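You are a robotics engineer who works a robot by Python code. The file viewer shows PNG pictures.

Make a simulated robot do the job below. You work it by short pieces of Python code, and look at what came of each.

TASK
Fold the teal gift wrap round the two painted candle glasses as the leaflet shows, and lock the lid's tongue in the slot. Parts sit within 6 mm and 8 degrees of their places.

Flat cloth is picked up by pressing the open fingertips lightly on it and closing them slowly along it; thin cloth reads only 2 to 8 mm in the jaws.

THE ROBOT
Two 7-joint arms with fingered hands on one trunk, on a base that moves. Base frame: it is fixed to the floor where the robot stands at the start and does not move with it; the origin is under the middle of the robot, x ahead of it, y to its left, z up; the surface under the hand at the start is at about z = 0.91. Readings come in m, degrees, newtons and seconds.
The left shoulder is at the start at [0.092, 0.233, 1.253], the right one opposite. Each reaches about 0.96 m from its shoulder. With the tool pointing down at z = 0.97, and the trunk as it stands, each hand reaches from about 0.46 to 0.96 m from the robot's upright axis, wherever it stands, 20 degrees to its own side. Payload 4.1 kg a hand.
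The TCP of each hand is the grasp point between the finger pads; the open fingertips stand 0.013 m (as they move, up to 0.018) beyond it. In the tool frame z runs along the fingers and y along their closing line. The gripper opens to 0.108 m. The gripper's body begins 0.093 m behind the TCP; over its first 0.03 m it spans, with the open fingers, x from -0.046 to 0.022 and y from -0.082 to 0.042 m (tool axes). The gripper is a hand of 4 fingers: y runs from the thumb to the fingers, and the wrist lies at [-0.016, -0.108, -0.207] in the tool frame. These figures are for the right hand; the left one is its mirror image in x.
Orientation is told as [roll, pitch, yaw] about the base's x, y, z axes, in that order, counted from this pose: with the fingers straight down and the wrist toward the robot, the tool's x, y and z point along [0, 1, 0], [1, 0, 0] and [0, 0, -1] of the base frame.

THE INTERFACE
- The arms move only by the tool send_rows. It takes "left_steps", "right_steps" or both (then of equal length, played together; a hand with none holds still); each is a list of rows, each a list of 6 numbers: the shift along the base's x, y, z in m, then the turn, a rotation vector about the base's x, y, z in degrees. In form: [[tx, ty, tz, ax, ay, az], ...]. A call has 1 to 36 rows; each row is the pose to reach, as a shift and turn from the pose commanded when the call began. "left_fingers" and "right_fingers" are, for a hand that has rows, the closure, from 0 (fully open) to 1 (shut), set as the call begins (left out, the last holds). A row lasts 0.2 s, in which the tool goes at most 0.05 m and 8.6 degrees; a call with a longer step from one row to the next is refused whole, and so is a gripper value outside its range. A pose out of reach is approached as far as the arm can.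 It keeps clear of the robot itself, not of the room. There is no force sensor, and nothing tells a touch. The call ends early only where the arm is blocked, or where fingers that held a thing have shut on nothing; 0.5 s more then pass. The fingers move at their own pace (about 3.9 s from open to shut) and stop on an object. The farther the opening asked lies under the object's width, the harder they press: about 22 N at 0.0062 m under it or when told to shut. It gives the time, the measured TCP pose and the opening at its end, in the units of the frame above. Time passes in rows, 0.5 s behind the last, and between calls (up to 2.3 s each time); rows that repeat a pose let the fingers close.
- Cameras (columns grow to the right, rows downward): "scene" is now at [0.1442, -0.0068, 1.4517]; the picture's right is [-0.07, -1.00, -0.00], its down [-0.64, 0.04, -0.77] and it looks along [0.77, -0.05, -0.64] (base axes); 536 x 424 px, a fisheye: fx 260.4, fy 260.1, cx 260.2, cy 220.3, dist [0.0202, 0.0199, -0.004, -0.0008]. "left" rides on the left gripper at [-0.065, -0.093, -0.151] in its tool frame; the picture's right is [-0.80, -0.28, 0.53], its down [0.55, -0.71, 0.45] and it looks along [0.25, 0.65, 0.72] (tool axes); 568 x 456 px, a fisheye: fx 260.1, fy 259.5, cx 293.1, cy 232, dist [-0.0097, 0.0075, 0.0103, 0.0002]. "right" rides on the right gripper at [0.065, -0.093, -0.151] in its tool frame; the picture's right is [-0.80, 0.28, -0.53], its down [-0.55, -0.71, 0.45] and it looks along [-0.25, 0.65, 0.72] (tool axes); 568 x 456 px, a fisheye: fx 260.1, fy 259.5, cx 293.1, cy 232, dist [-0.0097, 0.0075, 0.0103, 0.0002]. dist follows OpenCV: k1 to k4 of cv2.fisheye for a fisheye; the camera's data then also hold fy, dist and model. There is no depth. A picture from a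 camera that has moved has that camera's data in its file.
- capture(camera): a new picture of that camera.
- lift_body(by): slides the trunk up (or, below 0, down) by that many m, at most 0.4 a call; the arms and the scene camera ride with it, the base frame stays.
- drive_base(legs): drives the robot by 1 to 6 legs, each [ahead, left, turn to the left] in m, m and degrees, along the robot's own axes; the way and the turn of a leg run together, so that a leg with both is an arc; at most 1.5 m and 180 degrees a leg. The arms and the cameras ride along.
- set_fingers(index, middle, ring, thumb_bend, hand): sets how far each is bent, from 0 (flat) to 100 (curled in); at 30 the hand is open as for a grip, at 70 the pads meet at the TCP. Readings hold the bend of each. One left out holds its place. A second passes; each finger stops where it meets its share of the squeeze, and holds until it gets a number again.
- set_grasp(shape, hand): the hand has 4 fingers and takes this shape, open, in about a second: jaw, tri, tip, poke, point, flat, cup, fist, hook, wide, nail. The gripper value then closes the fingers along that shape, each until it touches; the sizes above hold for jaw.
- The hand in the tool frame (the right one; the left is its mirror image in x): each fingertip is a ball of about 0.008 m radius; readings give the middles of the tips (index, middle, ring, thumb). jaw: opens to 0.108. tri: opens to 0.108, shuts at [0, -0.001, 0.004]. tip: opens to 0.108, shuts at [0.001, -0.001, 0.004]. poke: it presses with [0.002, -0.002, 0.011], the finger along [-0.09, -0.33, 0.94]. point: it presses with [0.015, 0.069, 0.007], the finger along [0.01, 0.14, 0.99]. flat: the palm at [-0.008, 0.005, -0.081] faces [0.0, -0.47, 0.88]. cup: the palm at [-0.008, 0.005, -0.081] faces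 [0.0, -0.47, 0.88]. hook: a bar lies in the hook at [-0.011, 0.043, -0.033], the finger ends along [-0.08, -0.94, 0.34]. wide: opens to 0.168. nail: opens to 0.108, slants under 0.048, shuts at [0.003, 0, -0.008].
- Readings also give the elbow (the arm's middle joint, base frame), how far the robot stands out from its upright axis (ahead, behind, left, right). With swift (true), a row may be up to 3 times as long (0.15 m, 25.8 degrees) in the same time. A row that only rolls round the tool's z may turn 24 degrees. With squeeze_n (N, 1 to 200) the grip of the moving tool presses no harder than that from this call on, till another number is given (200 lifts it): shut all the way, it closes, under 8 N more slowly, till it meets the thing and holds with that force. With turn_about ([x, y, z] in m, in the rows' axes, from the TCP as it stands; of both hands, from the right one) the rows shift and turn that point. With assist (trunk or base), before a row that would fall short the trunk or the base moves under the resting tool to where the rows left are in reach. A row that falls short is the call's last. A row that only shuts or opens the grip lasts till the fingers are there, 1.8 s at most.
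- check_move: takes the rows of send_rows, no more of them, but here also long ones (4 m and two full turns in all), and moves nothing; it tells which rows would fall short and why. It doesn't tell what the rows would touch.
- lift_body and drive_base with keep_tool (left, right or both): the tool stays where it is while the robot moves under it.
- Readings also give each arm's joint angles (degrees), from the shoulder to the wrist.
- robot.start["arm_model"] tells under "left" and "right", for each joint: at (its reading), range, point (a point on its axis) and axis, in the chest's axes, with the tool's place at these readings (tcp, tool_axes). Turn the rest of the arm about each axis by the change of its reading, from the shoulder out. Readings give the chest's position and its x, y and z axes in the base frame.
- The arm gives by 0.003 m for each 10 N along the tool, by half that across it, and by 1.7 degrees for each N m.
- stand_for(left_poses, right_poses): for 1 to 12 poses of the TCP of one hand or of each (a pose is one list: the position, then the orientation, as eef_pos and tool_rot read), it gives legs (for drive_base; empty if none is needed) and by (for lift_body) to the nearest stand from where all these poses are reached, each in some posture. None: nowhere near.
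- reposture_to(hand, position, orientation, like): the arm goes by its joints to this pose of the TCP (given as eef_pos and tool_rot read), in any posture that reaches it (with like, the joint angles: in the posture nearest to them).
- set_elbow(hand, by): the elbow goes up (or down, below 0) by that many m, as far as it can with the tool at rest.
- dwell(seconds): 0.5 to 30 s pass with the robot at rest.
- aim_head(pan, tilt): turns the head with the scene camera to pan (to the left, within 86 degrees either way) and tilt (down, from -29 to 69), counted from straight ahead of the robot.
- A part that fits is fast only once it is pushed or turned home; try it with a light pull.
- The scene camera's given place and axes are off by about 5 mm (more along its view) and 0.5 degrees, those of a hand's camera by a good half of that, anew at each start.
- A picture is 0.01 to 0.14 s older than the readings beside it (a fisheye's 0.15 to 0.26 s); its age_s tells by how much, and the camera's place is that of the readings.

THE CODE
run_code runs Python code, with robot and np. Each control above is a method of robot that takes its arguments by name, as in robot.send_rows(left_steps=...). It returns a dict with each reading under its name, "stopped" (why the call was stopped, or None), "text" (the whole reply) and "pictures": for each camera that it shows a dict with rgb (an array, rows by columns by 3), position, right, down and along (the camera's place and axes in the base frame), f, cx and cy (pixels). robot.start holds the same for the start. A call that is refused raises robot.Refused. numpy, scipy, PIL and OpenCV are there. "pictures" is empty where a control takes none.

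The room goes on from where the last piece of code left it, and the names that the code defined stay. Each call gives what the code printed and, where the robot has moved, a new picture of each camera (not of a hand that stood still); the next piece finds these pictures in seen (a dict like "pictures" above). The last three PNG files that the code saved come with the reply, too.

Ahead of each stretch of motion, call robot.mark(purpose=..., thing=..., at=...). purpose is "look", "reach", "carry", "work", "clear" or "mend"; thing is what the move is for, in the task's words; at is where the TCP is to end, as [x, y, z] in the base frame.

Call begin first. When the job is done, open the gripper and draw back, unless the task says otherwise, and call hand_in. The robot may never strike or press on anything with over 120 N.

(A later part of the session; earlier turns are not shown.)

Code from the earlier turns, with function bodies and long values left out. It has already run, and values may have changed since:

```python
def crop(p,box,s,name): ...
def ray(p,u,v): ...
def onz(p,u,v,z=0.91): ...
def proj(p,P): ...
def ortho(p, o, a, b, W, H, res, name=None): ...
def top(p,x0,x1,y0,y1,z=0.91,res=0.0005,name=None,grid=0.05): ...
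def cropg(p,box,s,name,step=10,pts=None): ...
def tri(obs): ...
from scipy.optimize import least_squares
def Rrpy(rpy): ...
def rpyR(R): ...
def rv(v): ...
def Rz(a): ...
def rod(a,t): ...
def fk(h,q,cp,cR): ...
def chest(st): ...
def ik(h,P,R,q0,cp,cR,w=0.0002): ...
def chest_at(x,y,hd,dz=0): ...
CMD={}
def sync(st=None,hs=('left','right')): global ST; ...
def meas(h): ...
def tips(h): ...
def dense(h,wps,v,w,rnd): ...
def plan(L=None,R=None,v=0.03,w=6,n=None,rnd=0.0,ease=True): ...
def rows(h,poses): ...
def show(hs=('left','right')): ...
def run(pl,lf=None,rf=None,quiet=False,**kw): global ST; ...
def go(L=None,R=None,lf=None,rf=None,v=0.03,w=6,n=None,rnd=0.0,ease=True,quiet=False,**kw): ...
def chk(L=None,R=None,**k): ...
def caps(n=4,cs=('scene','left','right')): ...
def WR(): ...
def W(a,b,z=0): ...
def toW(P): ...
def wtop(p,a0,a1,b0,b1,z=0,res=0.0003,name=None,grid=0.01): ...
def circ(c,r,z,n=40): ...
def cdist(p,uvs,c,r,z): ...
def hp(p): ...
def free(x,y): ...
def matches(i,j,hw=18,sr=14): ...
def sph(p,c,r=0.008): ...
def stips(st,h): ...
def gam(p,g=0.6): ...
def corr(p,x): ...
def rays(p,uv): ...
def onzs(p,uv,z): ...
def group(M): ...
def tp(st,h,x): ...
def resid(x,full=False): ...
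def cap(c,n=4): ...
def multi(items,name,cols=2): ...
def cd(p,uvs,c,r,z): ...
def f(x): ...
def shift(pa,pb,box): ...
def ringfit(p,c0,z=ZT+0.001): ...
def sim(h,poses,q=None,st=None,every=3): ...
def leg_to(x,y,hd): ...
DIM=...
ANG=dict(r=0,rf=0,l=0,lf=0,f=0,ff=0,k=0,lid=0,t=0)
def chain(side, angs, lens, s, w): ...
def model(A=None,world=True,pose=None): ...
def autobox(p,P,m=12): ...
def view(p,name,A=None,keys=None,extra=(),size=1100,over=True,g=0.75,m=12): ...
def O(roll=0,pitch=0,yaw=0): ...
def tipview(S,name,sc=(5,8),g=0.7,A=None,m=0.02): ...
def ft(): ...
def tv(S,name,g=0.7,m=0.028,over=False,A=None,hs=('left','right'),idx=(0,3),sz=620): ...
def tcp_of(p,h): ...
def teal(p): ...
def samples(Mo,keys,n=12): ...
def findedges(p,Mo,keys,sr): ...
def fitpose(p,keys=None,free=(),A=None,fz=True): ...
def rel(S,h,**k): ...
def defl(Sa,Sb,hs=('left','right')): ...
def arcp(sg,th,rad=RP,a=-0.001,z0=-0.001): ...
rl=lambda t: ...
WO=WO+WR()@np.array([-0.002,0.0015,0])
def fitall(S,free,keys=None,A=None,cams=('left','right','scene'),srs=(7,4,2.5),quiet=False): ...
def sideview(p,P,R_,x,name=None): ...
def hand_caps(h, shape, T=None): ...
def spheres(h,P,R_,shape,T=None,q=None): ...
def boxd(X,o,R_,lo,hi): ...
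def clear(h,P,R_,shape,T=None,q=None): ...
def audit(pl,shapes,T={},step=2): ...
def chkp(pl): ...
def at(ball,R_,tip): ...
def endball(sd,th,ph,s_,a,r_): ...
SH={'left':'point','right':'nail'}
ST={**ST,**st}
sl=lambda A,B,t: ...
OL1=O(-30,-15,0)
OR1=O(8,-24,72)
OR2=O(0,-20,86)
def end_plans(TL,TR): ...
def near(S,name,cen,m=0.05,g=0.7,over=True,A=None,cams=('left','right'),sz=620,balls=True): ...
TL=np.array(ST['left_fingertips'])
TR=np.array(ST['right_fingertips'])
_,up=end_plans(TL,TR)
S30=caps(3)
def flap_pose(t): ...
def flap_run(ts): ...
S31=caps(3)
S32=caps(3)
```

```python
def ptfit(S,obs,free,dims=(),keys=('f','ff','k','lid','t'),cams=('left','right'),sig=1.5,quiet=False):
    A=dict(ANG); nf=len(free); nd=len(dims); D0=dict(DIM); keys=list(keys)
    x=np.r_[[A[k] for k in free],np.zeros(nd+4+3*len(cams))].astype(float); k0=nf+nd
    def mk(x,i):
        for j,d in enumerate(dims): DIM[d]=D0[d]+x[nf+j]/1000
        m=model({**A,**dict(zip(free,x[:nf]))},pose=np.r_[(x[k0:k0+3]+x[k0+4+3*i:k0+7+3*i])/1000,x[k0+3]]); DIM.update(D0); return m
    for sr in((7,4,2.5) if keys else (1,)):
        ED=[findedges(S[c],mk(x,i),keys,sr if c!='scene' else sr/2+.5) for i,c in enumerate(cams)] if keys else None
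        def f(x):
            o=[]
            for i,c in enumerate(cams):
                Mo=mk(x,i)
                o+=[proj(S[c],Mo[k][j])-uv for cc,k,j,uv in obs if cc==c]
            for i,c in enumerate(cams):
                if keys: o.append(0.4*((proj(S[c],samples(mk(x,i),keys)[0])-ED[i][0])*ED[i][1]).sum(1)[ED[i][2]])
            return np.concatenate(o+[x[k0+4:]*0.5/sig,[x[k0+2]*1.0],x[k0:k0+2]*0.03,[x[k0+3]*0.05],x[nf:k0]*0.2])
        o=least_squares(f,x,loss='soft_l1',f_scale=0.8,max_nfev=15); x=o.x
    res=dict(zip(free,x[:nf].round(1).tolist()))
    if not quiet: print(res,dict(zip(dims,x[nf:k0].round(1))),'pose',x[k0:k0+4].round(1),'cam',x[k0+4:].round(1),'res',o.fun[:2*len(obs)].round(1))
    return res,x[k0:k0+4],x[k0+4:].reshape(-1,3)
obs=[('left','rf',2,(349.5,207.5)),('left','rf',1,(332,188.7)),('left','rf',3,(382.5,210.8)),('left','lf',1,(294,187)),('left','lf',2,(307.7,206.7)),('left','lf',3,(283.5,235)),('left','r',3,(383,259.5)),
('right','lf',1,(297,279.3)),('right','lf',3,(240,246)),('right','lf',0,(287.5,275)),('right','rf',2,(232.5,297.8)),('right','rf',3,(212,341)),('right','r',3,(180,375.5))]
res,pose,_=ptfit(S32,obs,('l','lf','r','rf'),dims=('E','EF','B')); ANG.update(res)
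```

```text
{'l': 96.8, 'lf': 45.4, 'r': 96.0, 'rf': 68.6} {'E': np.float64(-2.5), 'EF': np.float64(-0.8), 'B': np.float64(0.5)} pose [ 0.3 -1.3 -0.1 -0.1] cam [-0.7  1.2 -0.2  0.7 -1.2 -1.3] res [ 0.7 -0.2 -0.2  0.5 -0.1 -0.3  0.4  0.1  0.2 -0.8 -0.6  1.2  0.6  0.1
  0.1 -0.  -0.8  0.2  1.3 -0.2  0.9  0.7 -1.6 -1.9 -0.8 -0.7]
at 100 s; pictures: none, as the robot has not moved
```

```python
WO=WO+WR()@np.array([0.0003,-0.001,0]); TH=0.0008; DIM.update(E=0.0648,EF=0.0345,B=0.056)
def ballpath(h,keys,ns):
    # keys: (ball in world, R, tip in tool); ns rows between keys
    out=[]
    for (b0,R0_,t0),(b1,R1_,t1),n in zip(keys[:-1],keys[1:],ns):
        for t in np.linspace(0,1,n+1)[1:]: out.append(at(np.array(b0)*(1-t)+np.array(b1)*t,sl(R0_,R1_,t),np.array(t0)*(1-t)+np.array(t1)*t))
    return out
def cur(h,tip): return (CMD[h][0]+CMD[h][1]@np.array(tip),CMD[h][1],np.array(tip))
t0=np.array([-0.004,-0.0418,0.003]); t1=np.array([-0.003,-0.0365,-0.0045])
print(toW(cur('right',t0)[0]))
pl={'right':ballpath('right',[cur('right',t0),(W(0.0115,-0.0368,0.0765),O(0,-17,87),t1),(W(0.012,-0.0368,0.074),O(0,-4,87),t1),(W(0.012,-0.0368,0.0725),O(0,-1.6,87),t1)],[3,4,3])}
run(pl,rf=0.47); ft()
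S33=caps(3); ANG.update(l=95,r=95,lf=80,rf=82)
near(S33,'a.png',W(0,0,0.05),m=0.08,over=False); near(S33,'c.png',W(0,0,0.05),m=0.08)
```

```text
[ 0.0098 -0.0393  0.0768]
right [0.6907, 0.345, 0.9822] [0.1, -1.7, 63.0] err [0.3 1.9 1.2] w 0.0576 [52.0, 93.0, 95.0, 36.0] q [108.3, 38.6, -132.9, 91.8, 12.6, 24.5, 81.0] elb [0.3986, 0.1226, 1.3848]
t 102.5 base [0.1197, 0.5897, -23.6] out [0.68, 0.289, 0.583, 0.391] chest [0.1229, 0.5891, 1.232]
left tcp [-74.7  56.2  53.7] tool [[-15.3, 68.8, 0.4], [-11.2, 33.1, -29.3]] W [[-10.1, 42.9, 78.4], [-50.6, 61.3, 92.1]]
right tcp [10.4  1.8 70.2] tool [[0.3, 36.2, -3.3], [-2.2, -37.5, -4.2]] W [[11.9, 37.8, 74.6], [10.6, -35.9, 73.3]]
at 103 s; pictures: scene, right, left, a.png, c.png
```

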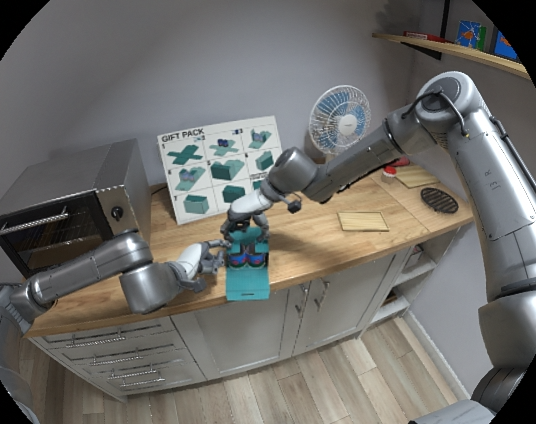

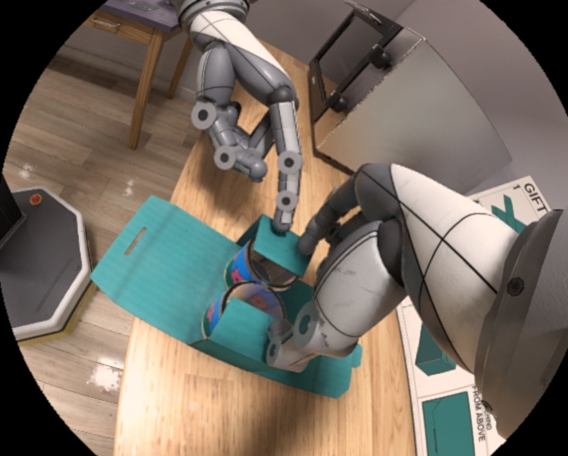

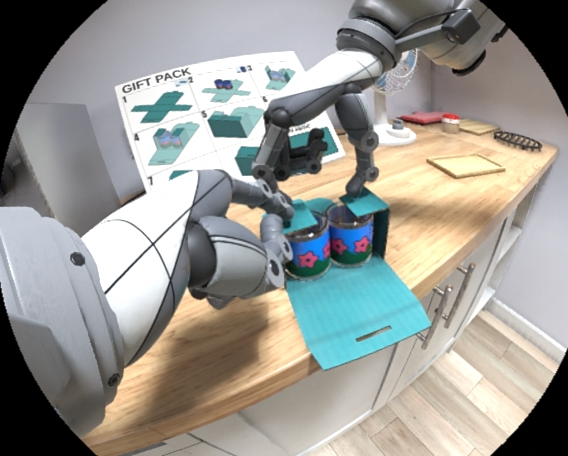

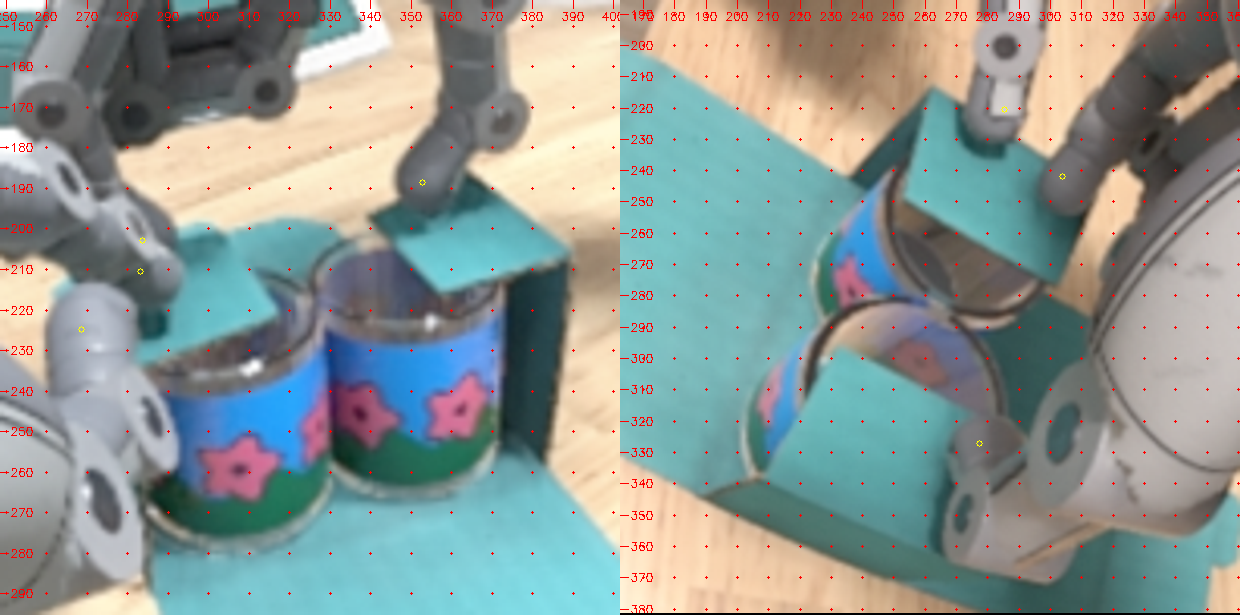

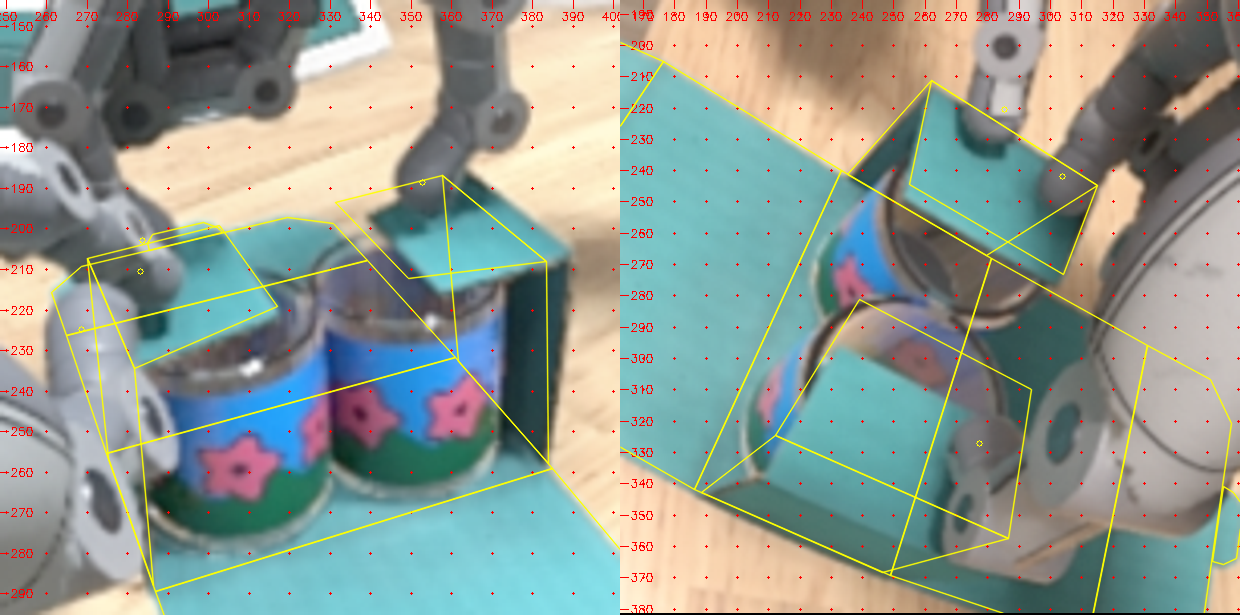

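```python
S33=caps(3)
obs=[('left','rf',2,(357,216)),('left','rf',1,(339,197)),('left','rf',3,(389.3,205.7)),('left','lf',1,(304,200.5)),('left','lf',2,(317.5,221.7)),('left','r',3,(383,259)),
('right','lf',1,(302.5,276.3)),('right','lf',3,(262.5,213)),('right','lf',2,(253,248.5)),('right','rf',2,(232,296)),('right','rf',3,(207.5,338.5)),('right','r',3,(189,344)),('right','l',3,(236,242))]
res,pose,_=ptfit(S33,obs,('l','lf','r','rf'),dims=('E','EF','B')); ANG.update(res)
view(S33['scene'],'b.png',keys=['l','r','lf','rf','base','ff'],size=800)
```

```text
{'l': 96.1, 'lf': 84.0, 'r': 87.9, 'rf': 100.5} {'E': np.float64(0.9), 'EF': np.float64(-0.2), 'B': np.float64(-0.1)} pose [-0.8 -0.2  0.1 -0.1] cam [-1.2  1.4  0.5  1.2 -1.4  0.8] res [ 0.2 -0.1 -0.6 -0.2  1.   0.2 -0.5  0.5  0.4 -0.1  0.6 -0.1  0.3  0.7
 -0.3 -0.3  0.3 -0.2 -0.4  0.1  0.1 -0.4 -0.6  0.4 -0.8  0.2]
at 103 s; pictures: b.png
```

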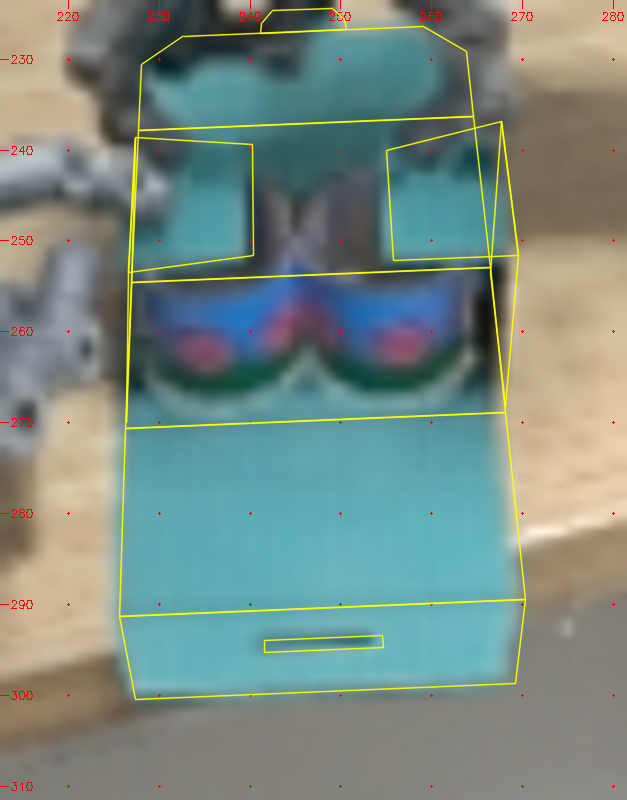

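```python
DIM.update(E=0.0655,F=0.0672,FF=0.028,K=0.0689,L=0.0473)
def fball(sd,angs,lens,s_,b,r_):
    p=chain(sd,angs,lens,s_,b); ps=np.radians(sum(angs)); sg=1 if sd=='k' else -1
    return W(*(p+(r_+TH)*np.array([sg*np.sin(ps),0,-np.cos(ps)])))
tl=np.array([-0.0148,0.068,0.0])
OF0=O(0,-52,-32); OF1=O(-4,-32,-44); OF2=O(-8,-18,-50)
tr=np.array([-0.0025,-0.037,-0.0043]); bR=cur('right',tr)[0]
ap=plan(L=[at(W(-0.03,0.052,0.09),O(-26,-18,-5),tl),at(W(-0.12,0.048,0.055),O(-10,-40,-24),tl),at(W(-0.146,0.043,0.002),OF0,tl),at(W(-0.139,0.042,-0.013),OF0,tl),at(W(-0.122,0.042,-0.015),OF0,tl)],v=[0.015,0.025,0.02,0.01,0.008],rnd=0.7)
N=len(ap['left']); rp=ballpath('right',[cur('right',tr),(bR+WR()@np.array([0.0008,0.0042,0.0005]),O(0,-0.2,87),tr)],[5])
ap['right']=[CMD['right']]*3+rp+rp[-1:]*(N-8)
def ease(n,k=0.7): x=np.linspace(0,1,n+1)[1:]; return (1-np.cos(np.pi*x))/2*k+x*(1-k)
def front1(t): return at(fball('f',[-3+90*t,6*min(1,t*2.5)],[DIM['F']],0.0245-0.004*t,0.042+0.001*t,0.0073),sl(OF0,OF1,t),tl)
def front2(t): return at(fball('f',[np.interp(t,[0,0.15,1],[87,91.5,91]),np.interp(t,[0,0.15,1],[6,10,90])],[DIM['F']],0.0205-0.0125*t,0.043+0.005*t,0.007),sl(OF1,OF2,t),tl)
al={'left':ap['left']+[front1(t) for t in ease(16)]+[front2(t) for t in ease(10)]}; al['right']=ap['right']+rp[-1:]*26
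audit(al,SH); chkp(al); print(N)
```

```text
{'l:counter': (6, 'i_tip', 16), 'l:counter2': (14, 'curl', 18), 'l:mw': (-26, 'wrist', 41), 'l:glass': (13, 'i_tip', 40), 'r:glass': (8, 't_tip', 0), 'hands': (12, 'i_tip', 'i_mid', 0)}
left q end [ 100.   63. -122.  108. -107.   -7. -146.] max err 0.049
right q end [ 109.   38. -134.   92.   13.   25.   82.] max err 0.0
['every row is in reach']
16
at 103 s; pictures: scene
```

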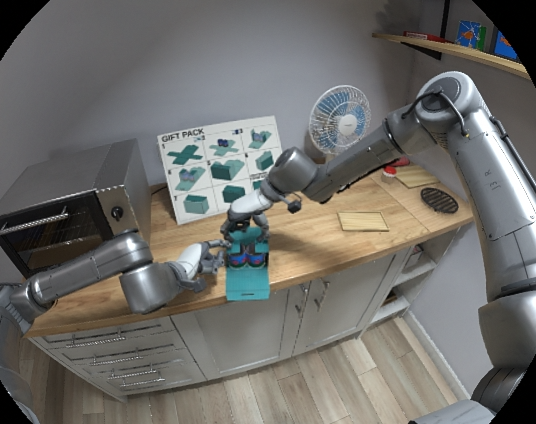

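```python
def mk_ap():
    ap=plan(L=[at(W(-0.03,0.052,0.09),sl(OL1,OF0,0.12),tl),at(W(-0.12,0.048,0.055),sl(OL1,OF0,0.7),tl),at(W(-0.146,0.043,0.002),OF0,tl),at(W(-0.139,0.042,-0.013),OF0,tl),at(W(-0.123,0.042,-0.015),OF0,tl)],v=[0.015,0.025,0.02,0.01,0.008],rnd=0.7)
    N=len(ap['left']); ap['right']=[CMD['right']]*3+rp+rp[-1:]*(N-8); return ap
for OF0,OF1,OF2 in [(O(-5,-50,-12),O(-10,-32,-20),O(-14,-18,-24)),(O(-15,-46,0),O(-18,-30,-8),O(-20,-17,-15))]:
    ap=mk_ap(); al={'left':ap['left']+[front1(t) for t in ease(16)]+[front2(t) for t in ease(10)]}; al['right']=ap['right']+rp[-1:]*26
    audit(al,SH); chkp(al)
    for q,e,pt in sim('left',al['left'])[::6]: print(q.round(0),round(e,3),pt[3],toW(pt[5]))
```

```text
{'l:counter': (6, 'i_tip', 16), 'l:counter2': (21, 'i_mid', 14), 'l:glass': (13, 'i_tip', 40), 'r:glass': (8, 't_tip', 0), 'hands': (12, 'i_tip', 'i_mid', 0)}
left q end [  18.   25.   -7.  124. -138.   77. -169.] max err 0.394
right q end [ 109.   38. -134.   92.   13.   25.   82.] max err 0.0
['left hand would fall short: row 6, 7, 8, 9, 10, 11, 12, 13, 14, 15, 16, 17, 18, 19 (row 6: joint 5, 7 at its end (1 is at the shoulder); short by 0.02 m and 5.0 degrees; another posture of the arm reaches the last pose; with assist the robot looks for a place from which the rows are in reach)']
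[  43.   54.  -48.  132. -156.   64.  -92.] 0.0 [0.6108 0.9269 1.0877] [-0.2334  0.1723  0.1938]
[ -18.   15.  -14.  138. -163.   38. -171.] 0.153 [0.2295 0.9038 0.8699] [-0.3664  0.1733  0.0852]
[ -19.   24.  -20.  124. -163.   11. -171.] 0.388 [0.2418 0.9539 0.8889] [-0.3674  0.1895 -0.0114]
[ -16.   23.  -18.  130. -163.   22. -171.] 0.279 [0.2555 0.9449 0.8837] [-0.3576  0.1869  0.0319]
[  -5.   19.  -13.  138. -161.   52. -171.] 0.0 [0.3239 0.8915 0.8663] [-0.3186  0.1765  0.1275]
[   7.   21.   -9.  132. -151.   63. -170.] 0.0 [0.4055 0.8708 0.8798] [-0.2602  0.1908  0.1678]
[  15.   24.   -7.  127. -142.   72. -169.] 0.0 [0.4576 0.8614 0.9   ] [-0.2172  0.205   0.1962]
{'l:counter': (6, 'i_tip', 16), 'l:counter2': (20, 'i_mid', 16), 'l:glass': (13, 'i_tip', 40), 'r:glass': (8, 't_tip', 0), 'hands': (12, 'i_tip', 'i_mid', 0)}
left q end [  14.   12.    0.  127. -145.   83. -170.] max err 0.369
right q end [ 109.   38. -134.   92.   13.   25.   82.] max err 0.0
['left hand would fall short: row 5, 6, 7, 8, 9, 10, 11, 12, 13, 14, 15, 16, 17, 18, 19, 20, 21 (row 5: joint 5, 7 at its end (1 is at the shoulder); short by 0.012 m and 3.0 degrees; another posture of the arm reaches the last pose; with assist the robot looks for a place from which the rows are in reach)']
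[  43.   54.  -47.  132. -156.   64.  -92.] 0.0 [0.6109 0.9266 1.0874] [-0.2334  0.172   0.194 ]
[ -20.   10.  -13.  139. -163.   41. -171.] 0.176 [0.1991 0.8758 0.8667] [-0.3721  0.1634  0.0888]
[ -23.   17.  -19.  125. -163.   14. -171.] 0.362 [0.1964 0.9204 0.8813] [-0.3795  0.1682 -0.0066]
[ -21.   15.  -16.  131. -163.   25. -171.] 0.284 [0.2088 0.9083 0.8745] [-0.3683  0.168   0.0356]
[  -9.    9.  -10.  139. -163.   55. -171.] 0.059 [0.2724 0.8444 0.8528] [-0.3269  0.162   0.1296]
[   3.    8.   -5.  135. -159.   68. -170.] 0.0 [0.3429 0.8079 0.854 ] [-0.2745  0.1681  0.1669]
[  11.   11.   -1.  130. -150.   78. -170.] 0.0 [0.4009 0.8013 0.8676] [-0.2312  0.1894  0.1926]
at 103 s; pictures: scene
```

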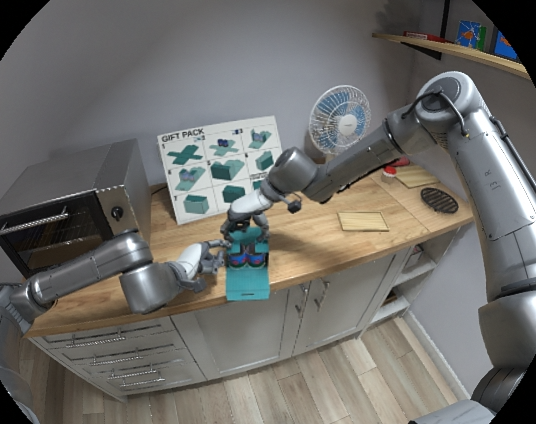

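```python
for OF0,OF1,OF2 in [(O(-10,-30,-25),O(-10,-22,-28),O(-12,-16,-28)),(O(-5,-30,-35),O(-8,-22,-32),O(-12,-16,-28)),(O(-10,-24,-25),O(-10,-20,-28),O(-12,-16,-28))]:
    ap=mk_ap(); al={'left':ap['left']+[front1(t) for t in ease(16)]+[front2(t) for t in ease(10)]}; al['right']=ap['right']+rp[-1:]*26
    audit(al,SH); chkp(al); fd=(OF0@np.array([0,0.14,0.99]))@WR(); print('lean',np.degrees(np.arctan2(fd[0],-fd[2])))
    for q,e,pt in sim('left',al['left'])[::5]: print(q.round(0),round(e,3),pt[3],toW(pt[5]))
```

```text
{'l:counter': (6, 'i_tip', 14), 'l:counter2': (13, 'i_mid', 14), 'l:mw': (51, 'wrist', 39), 'l:glass': (13, 'i_tip', 38), 'r:glass': (8, 't_tip', 0), 'hands': (12, 'i_tip', 'i_mid', 0)}
left q end [  29.   46.  -24.  121. -130.   63. -153.] max err 0.0
right q end [ 109.   38. -134.   92.   13.   25.   82.] max err 0.0
['every row is in reach']
lean 31.74259942238165
[  43.   54.  -48.  132. -154.   63.  -92.] 0.0 [0.6116 0.9281 1.0905] [-0.2312  0.1741  0.1952]
[  15.   49.  -31.  143. -161.   59. -125.] 0.0 [0.4932 0.9866 0.9854] [-0.3214  0.2001  0.1539]
[  -2.   42.  -28.  136. -163.   42. -150.] 0.0 [0.3914 1.0027 0.9377] [-0.3418  0.2071  0.0762]
[   2.   43.  -28.  135. -160.   44. -149.] 0.0 [0.4127 0.9948 0.9409] [-0.3239  0.2074  0.0876]
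[  10.   44.  -24.  138. -151.   55. -148.] 0.0 [0.4642 0.9804 0.9589] [-0.3033  0.2093  0.1493]
[  21.   45.  -23.  133. -141.   61. -149.] 0.0 [0.5248 0.9526 0.9879] [-0.2505  0.211   0.1993]
[  25.   46.  -23.  128. -137.   61. -151.] 0.0 [0.5456 0.9396 1.0003] [-0.2188  0.2118  0.2116]
[  28.   46.  -24.  123. -132.   62. -152.] 0.0 [0.5581 0.9319 1.0093] [-0.1943  0.2144  0.2175]
{'l:counter': (6, 'i_tip', 14), 'l:counter2': (8, 'curl', 14), 'l:mw': (49, 'wrist', 39), 'l:glass': (13, 'i_tip', 38), 'r:glass': (8, 't_tip', 0), 'hands': (12, 'i_tip', 'i_mid', 0)}
left q end [  37.   55.  -36.  122. -130.   55. -143.] max err 0.0
right q end [ 109.   38. -134.   92.   13.   25.   82.] max err 0.0
['every row is in reach']
lean 30.058154519471373
[  43.   54.  -48.  132. -154.   63.  -92.] 0.0 [0.6116 0.9285 1.091 ] [-0.2308  0.1746  0.1951]
[  26.   59.  -43.  142. -163.   53. -115.] 0.0 [0.548  0.9989 1.0585] [-0.3097  0.2136  0.1552]
[   9.   53.  -37.  134. -163.   37. -143.] 0.0 [0.4667 1.0214 0.996 ] [-0.3218  0.2264  0.0804]
[  12.   54.  -37.  133. -160.   38. -143.] 0.0 [0.4843 1.0137 1.0028] [-0.3048  0.2258  0.0918]
[  20.   56.  -35.  136. -151.   47. -141.] 0.0 [0.523  1.0015 1.0289] [-0.2884  0.223   0.1526]
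[  30.   56.  -34.  131. -139.   51. -141.] 0.0 [0.5672 0.9754 1.0599] [-0.2405  0.2197  0.2017]
[  34.   56.  -35.  127. -135.   52. -143.] 0.0 [0.5825 0.9618 1.0702] [-0.2113  0.2181  0.2136]
[  36.   55.  -36.  123. -131.   53. -143.] 0.0 [0.5903 0.952  1.0734] [-0.1915  0.2167  0.2181]
{'l:counter': (6, 'i_tip', 14), 'l:counter2': (13, 'i_mid', 14), 'l:mw': (50, 'wrist', 38), 'l:glass': (13, 'i_tip', 38), 'r:glass': (8, 't_tip', 0), 'hands': (12, 'i_tip', 'i_mid', 0)}
left q end [  33.   52.  -31.  122. -130.   58. -146.] max err 0.001
right q end [ 109.   38. -134.   92.   13.   25.   82.] max err 0.0
['every row is in reach']
lean 25.778780968536143
[  43.   54.  -48.  132. -154.   63.  -92.] 0.0 [0.6119 0.9278 1.0909] [-0.2308  0.174   0.1958]
[  20.   51.  -33.  143. -157.   63. -121.] 0.001 [0.5232 0.9798 1.0078] [-0.3135  0.1982  0.1713]
[   8.   48.  -34.  138. -163.   51. -138.] 0.0 [0.4546 1.0015 0.9691] [-0.3326  0.2028  0.102 ]
[  11.   48.  -34.  137. -160.   52. -138.] 0.0 [0.4726 0.9937 0.9751] [-0.315   0.2032  0.1123]
[  19.   50.  -31.  139. -150.   59. -138.] 0.0 [0.515  0.9808 1.0004] [-0.2959  0.2057  0.1677]
[  28.   51.  -29.  133. -140.   60. -140.] 0.0 [0.5591 0.959  1.0317] [-0.2455  0.2085  0.2105]
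[  31.   51.  -30.  127. -136.   59. -143.] 0.0 [0.5734 0.9486 1.0424] [-0.2152  0.2099  0.2195]
[  33.   51.  -31.  123. -132.   58. -146.] 0.0 [0.5802 0.9437 1.0484] [-0.1928  0.2137  0.2204]
at 103 s; pictures: scene
```

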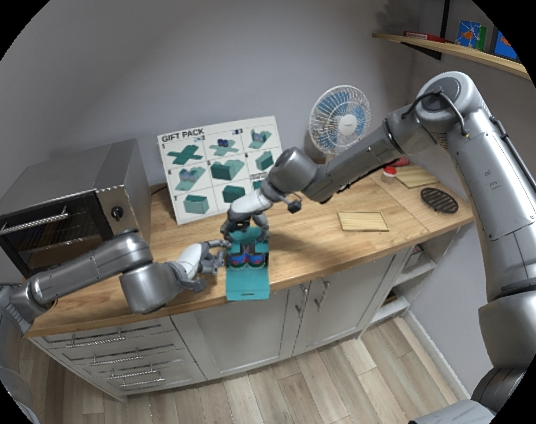

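```python
OF0,OF1,OF2=O(-10,-32,-25),O(-10,-22,-28),O(-12,-16,-28)
def front1(t): return at(fball('f',[-10+97*t,6*min(1,t*2.5)],[DIM['F']],0.0235-0.003*t,0.034+0.009*t,0.0073),sl(OF0,OF1,t),tl)
b0=front1(0)[0]+OF0@tl; print(toW(b0))
ap=plan(L=[at(W(-0.03,0.052,0.09),sl(OL1,OF0,0.12),tl),at(W(-0.12,0.042,0.05),sl(OL1,OF0,0.75),tl),at(W(-0.144,0.035,0.002),OF0,tl),at(W(-0.137,0.034,-0.02),OF0,tl),front1(0)],v=[0.015,0.025,0.02,0.012,0.009],rnd=0.7)
N=len(ap['left']); ap['right']=[CMD['right']]*3+rp+rp[-1:]*(N-8)
audit(ap,SH)
if chkp(ap):
    robot.mark(purpose='reach',thing='front wall of the gift wrap',at=list(map(float,ap['left'][-1][0])))
    run(ap); ft(); S34=caps(3); ANG.update(l=92,lf=93,r=92,rf=93)
    near(S34,'a.png',[W(-0.08,0.02,0.02),W(-0.04,0,0.04)],m=0.1)
```

```text
[-0.1174  0.034  -0.0229]
{'l:counter': (4, 'i_tip', 14), 'l:counter2': (11, 'i_mid', 14), 'l:glass': (16, 'i_tip', 0), 'r:glass': (8, 't_tip', 0), 'hands': (12, 'i_tip', 'i_mid', 0)}
left q end [  -2.   38.  -28.  130. -162.   37. -155.] max err 0.0
right q end [ 109.   38. -134.   92.   13.   25.   82.] max err 0.0
['every row is in reach']
left [0.5607, 0.4798, 0.8523] [-10.1, -32.0, -48.9] err [-0.5  1.2  1.4] w 0.0001 [28.0, 99.0, 100.0, 99.0] q [-1.3, 39.9, -28.4, 130.3, -163.4, 36.4, -152.1] elb [0.3898, 0.9898, 0.9313]
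right [0.6942, 0.3481, 0.9815] [-0.2, -0.3, 62.9] err [1.4 1.6 0.9] w 0.0575 [52.0, 93.0, 95.0, 36.0] q [109.3, 37.1, -133.9, 91.3, 12.7, 24.2, 82.1] elb [0.4019, 0.1314, 1.3881]
t 106.1 base [0.1197, 0.5897, -23.6] out [0.679, 0.289, 0.555, 0.38] chest [0.1206, 0.589, 1.2324]
left tcp [-163.3   71.9  -59.7] tool [[-15.3, 68.8, 0.4], [-11.2, 33.1, -29.3]] W [[-117.8, 34.2, -21.3], [-155.1, 61.6, -16.0]]
right tcp [12.3  6.1 69.5] tool [[0.3, 36.2, -3.3], [-2.2, -37.5, -4.2]] W [[13.9, 42.2, 73.0], [12.5, -31.5, 73.5]]
at 106 s; pictures: scene, right, left, a.png
```

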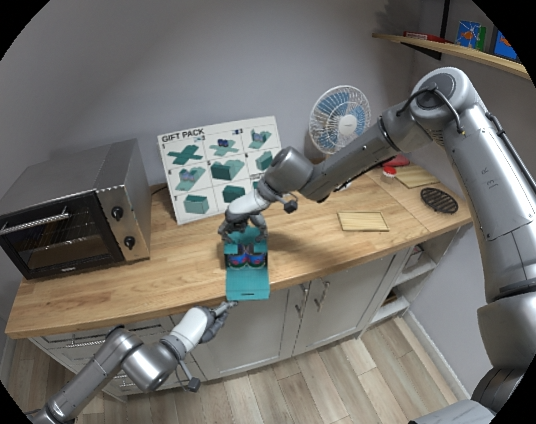

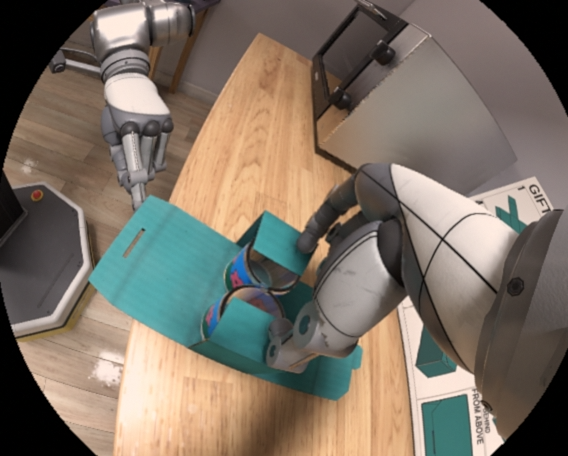

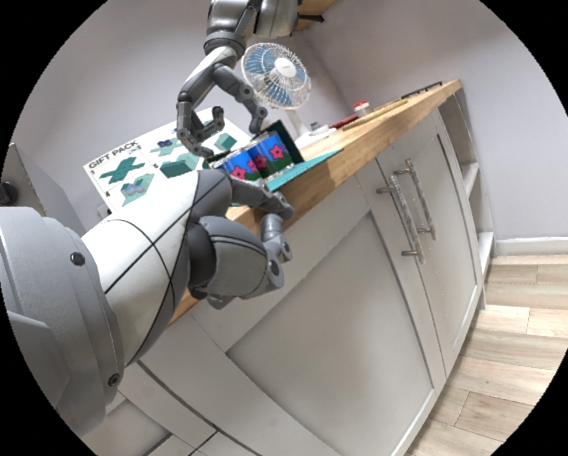

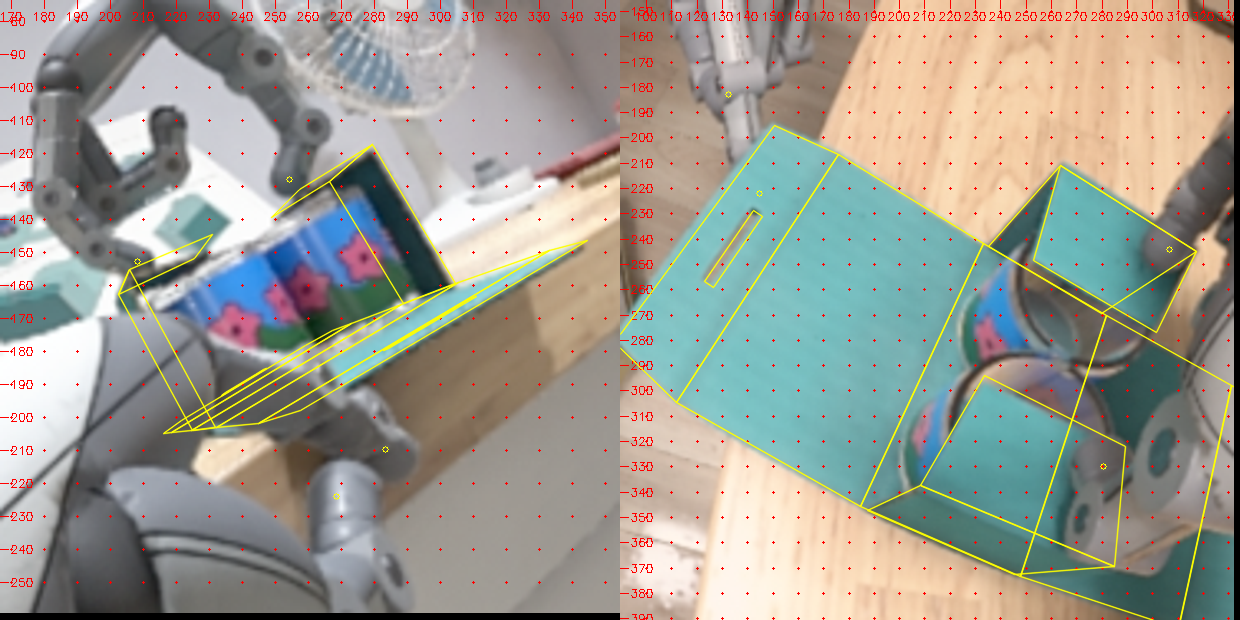

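```python
robot.mark(purpose='work',thing='front wall of the gift wrap',at=list(map(float,front1(1)[0])))
run({'left':[front1(t) for t in ease(16)]}); ft(); S35=caps(3); ANG.update(f=87,ff=6)
near(S35,'a.png',W(-0.02,0,0.05),m=0.09)
```

```text
left [0.6359, 0.4633, 0.9735] [-9.8, -22.0, -52.0] err [1.1 2.2 0.6] w 0.1038 [28.0, 99.0, 100.0, 99.0] q [24.3, 45.9, -22.3, 128.3, -136.7, 60.6, -151.0] elb [0.5407, 0.943, 0.9956]
t 109.7 base [0.1197, 0.5897, -23.6] out [0.679, 0.289, 0.575, 0.38] chest [0.1226, 0.5906, 1.2307]
left tcp [-87.9  87.5  61.5] tool [[-14.7, 66.9, 0.1], [-11.2, 33.1, -29.3]] W [[-40.7, 46.0, 88.8], [-73.8, 73.2, 102.4]]
right tcp [12.4  6.1 69.3] tool [[-1.0, 35.6, -2.8], [-2.2, -37.5, -4.2]] W [[15.3, 41.6, 72.3], [12.6, -31.5, 73.3]]
at 110 s; pictures: scene, left, a.png
```

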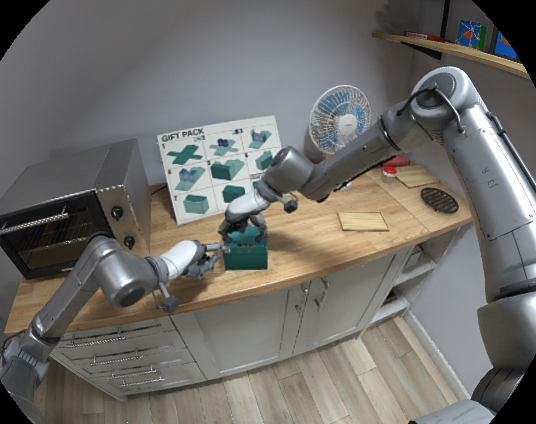

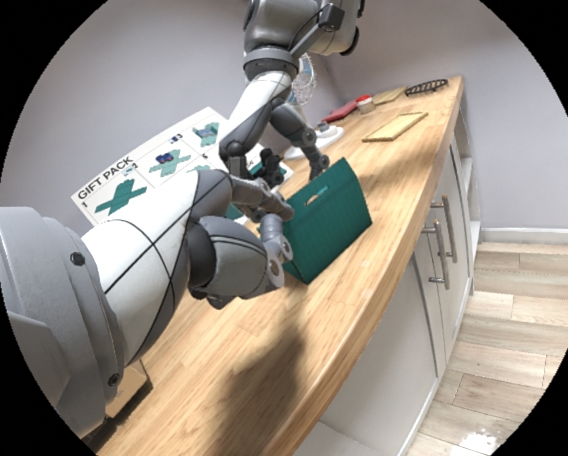

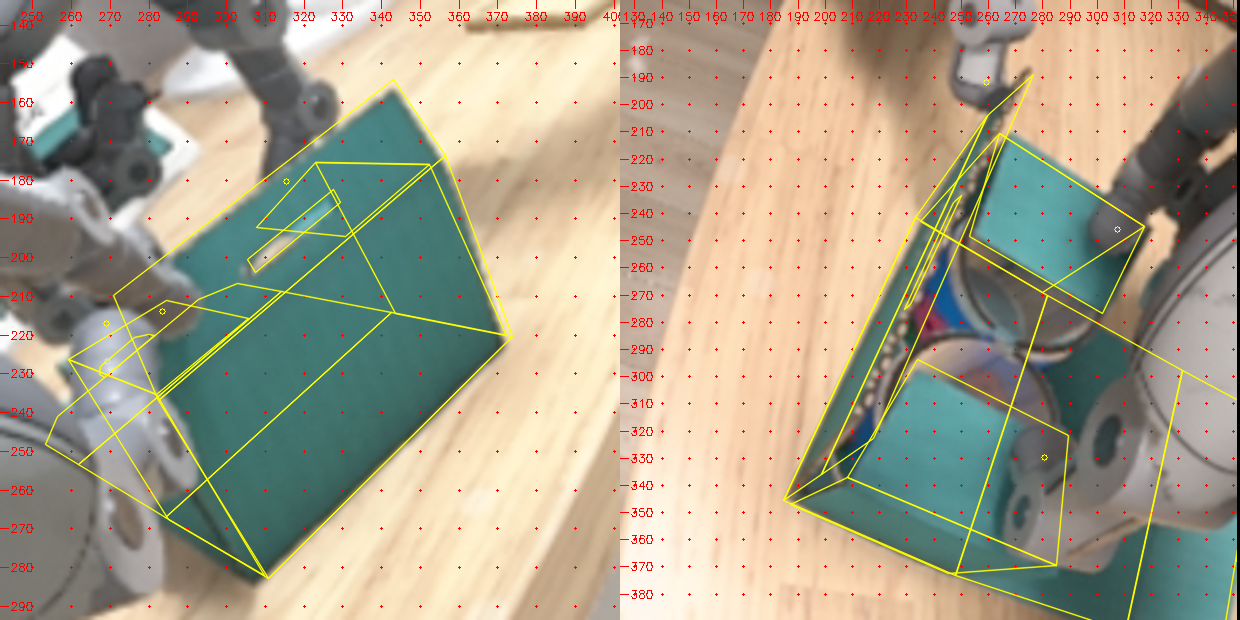

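```python
def front2(t): return at(fball('f',[np.interp(t,[0,0.15,1],[87,92,91.5]),np.interp(t,[0,0.15,1],[6,10,88.5])],[DIM['F']],0.0205-0.0115*t,0.043+0.001*t,0.0073-0.0018*t),sl(OF1,OF2,t),tl)
robot.mark(purpose='work',thing='slotted flap of the gift wrap',at=list(map(float,front2(1)[0])))
run({'left':[front2(t) for t in ease(12,0.8)]}); ft(); S36=caps(3); ANG.update(f=91.5,ff=85)
near(S36,'a.png',W(-0.01,0,0.05),m=0.08,over=False); near(S36,'b.png',W(-0.01,0,0.05),m=0.08)
```

```text
left [0.6543, 0.4555, 0.9658] [-11.8, -16.2, -51.9] err [1.2 0.3 1.2] w 0.1038 [29.0, 99.0, 100.0, 99.0] q [28.5, 45.2, -23.9, 121.3, -130.6, 62.8, -153.4] elb [0.5568, 0.9279, 1.0088]
t 112.6 base [0.1197, 0.5897, -23.6] out [0.679, 0.289, 0.568, 0.38] chest [0.1225, 0.5889, 1.2328]
left tcp [-67.9  87.9  53.8] tool [[-15.5, 66.0, -0.3], [-11.2, 33.1, -29.3]] W [[-19.8, 45.4, 75.5], [-49.8, 72.7, 92.8]]
right tcp [12.4  6.1 69.2] tool [[0.2, 35.3, -2.6], [-3.3, -36.1, -4.3]] W [[14.1, 41.3, 72.0], [13.8, -30.2, 73.3]]
at 113 s; pictures: scene, left, a.png, b.png
```

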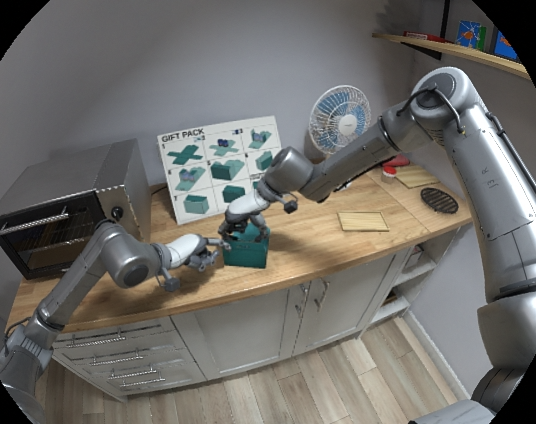

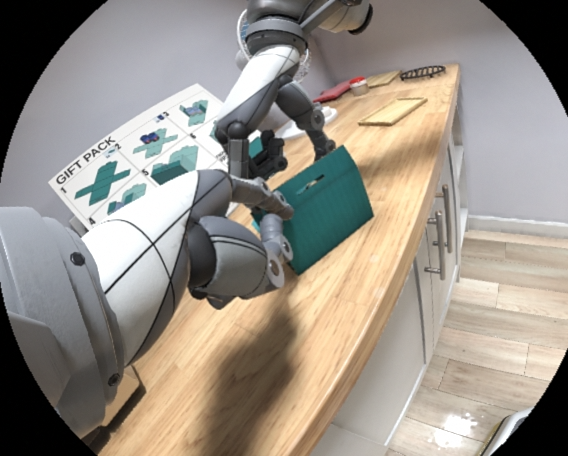

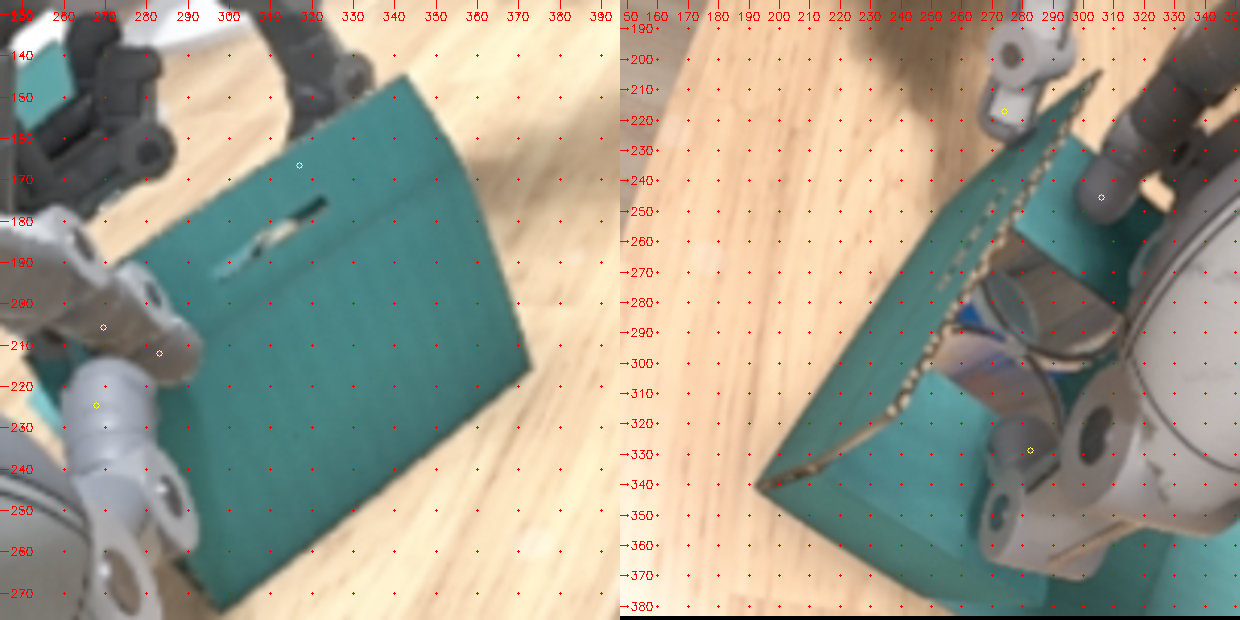

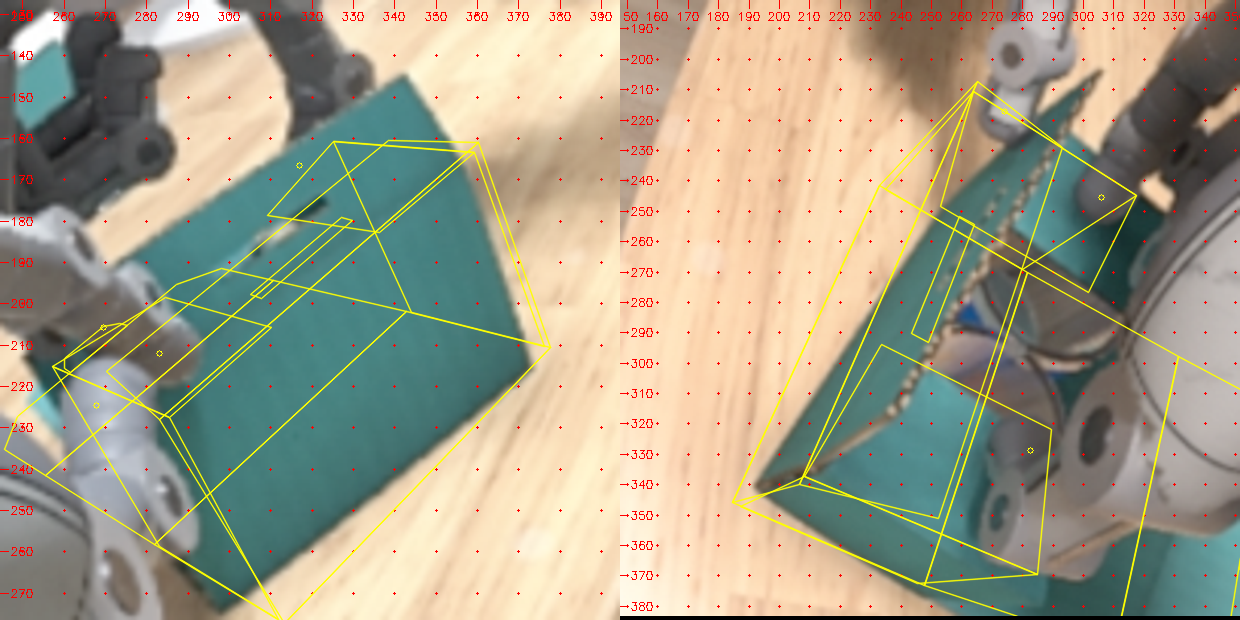

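```python
S36=caps(4)
cropg(gam(S36['left'],0.6),(235,130,385,285),7.5,'a.png')
cropg(gam(S36['right'],0.6),(180,185,385,410),5.3,'b.png')
cropg(gam(S36['scene'],0.6),(205,210,285,280),11,'c.png')
```

```text
at 113 s; pictures: a.png, b.png, c.png
```

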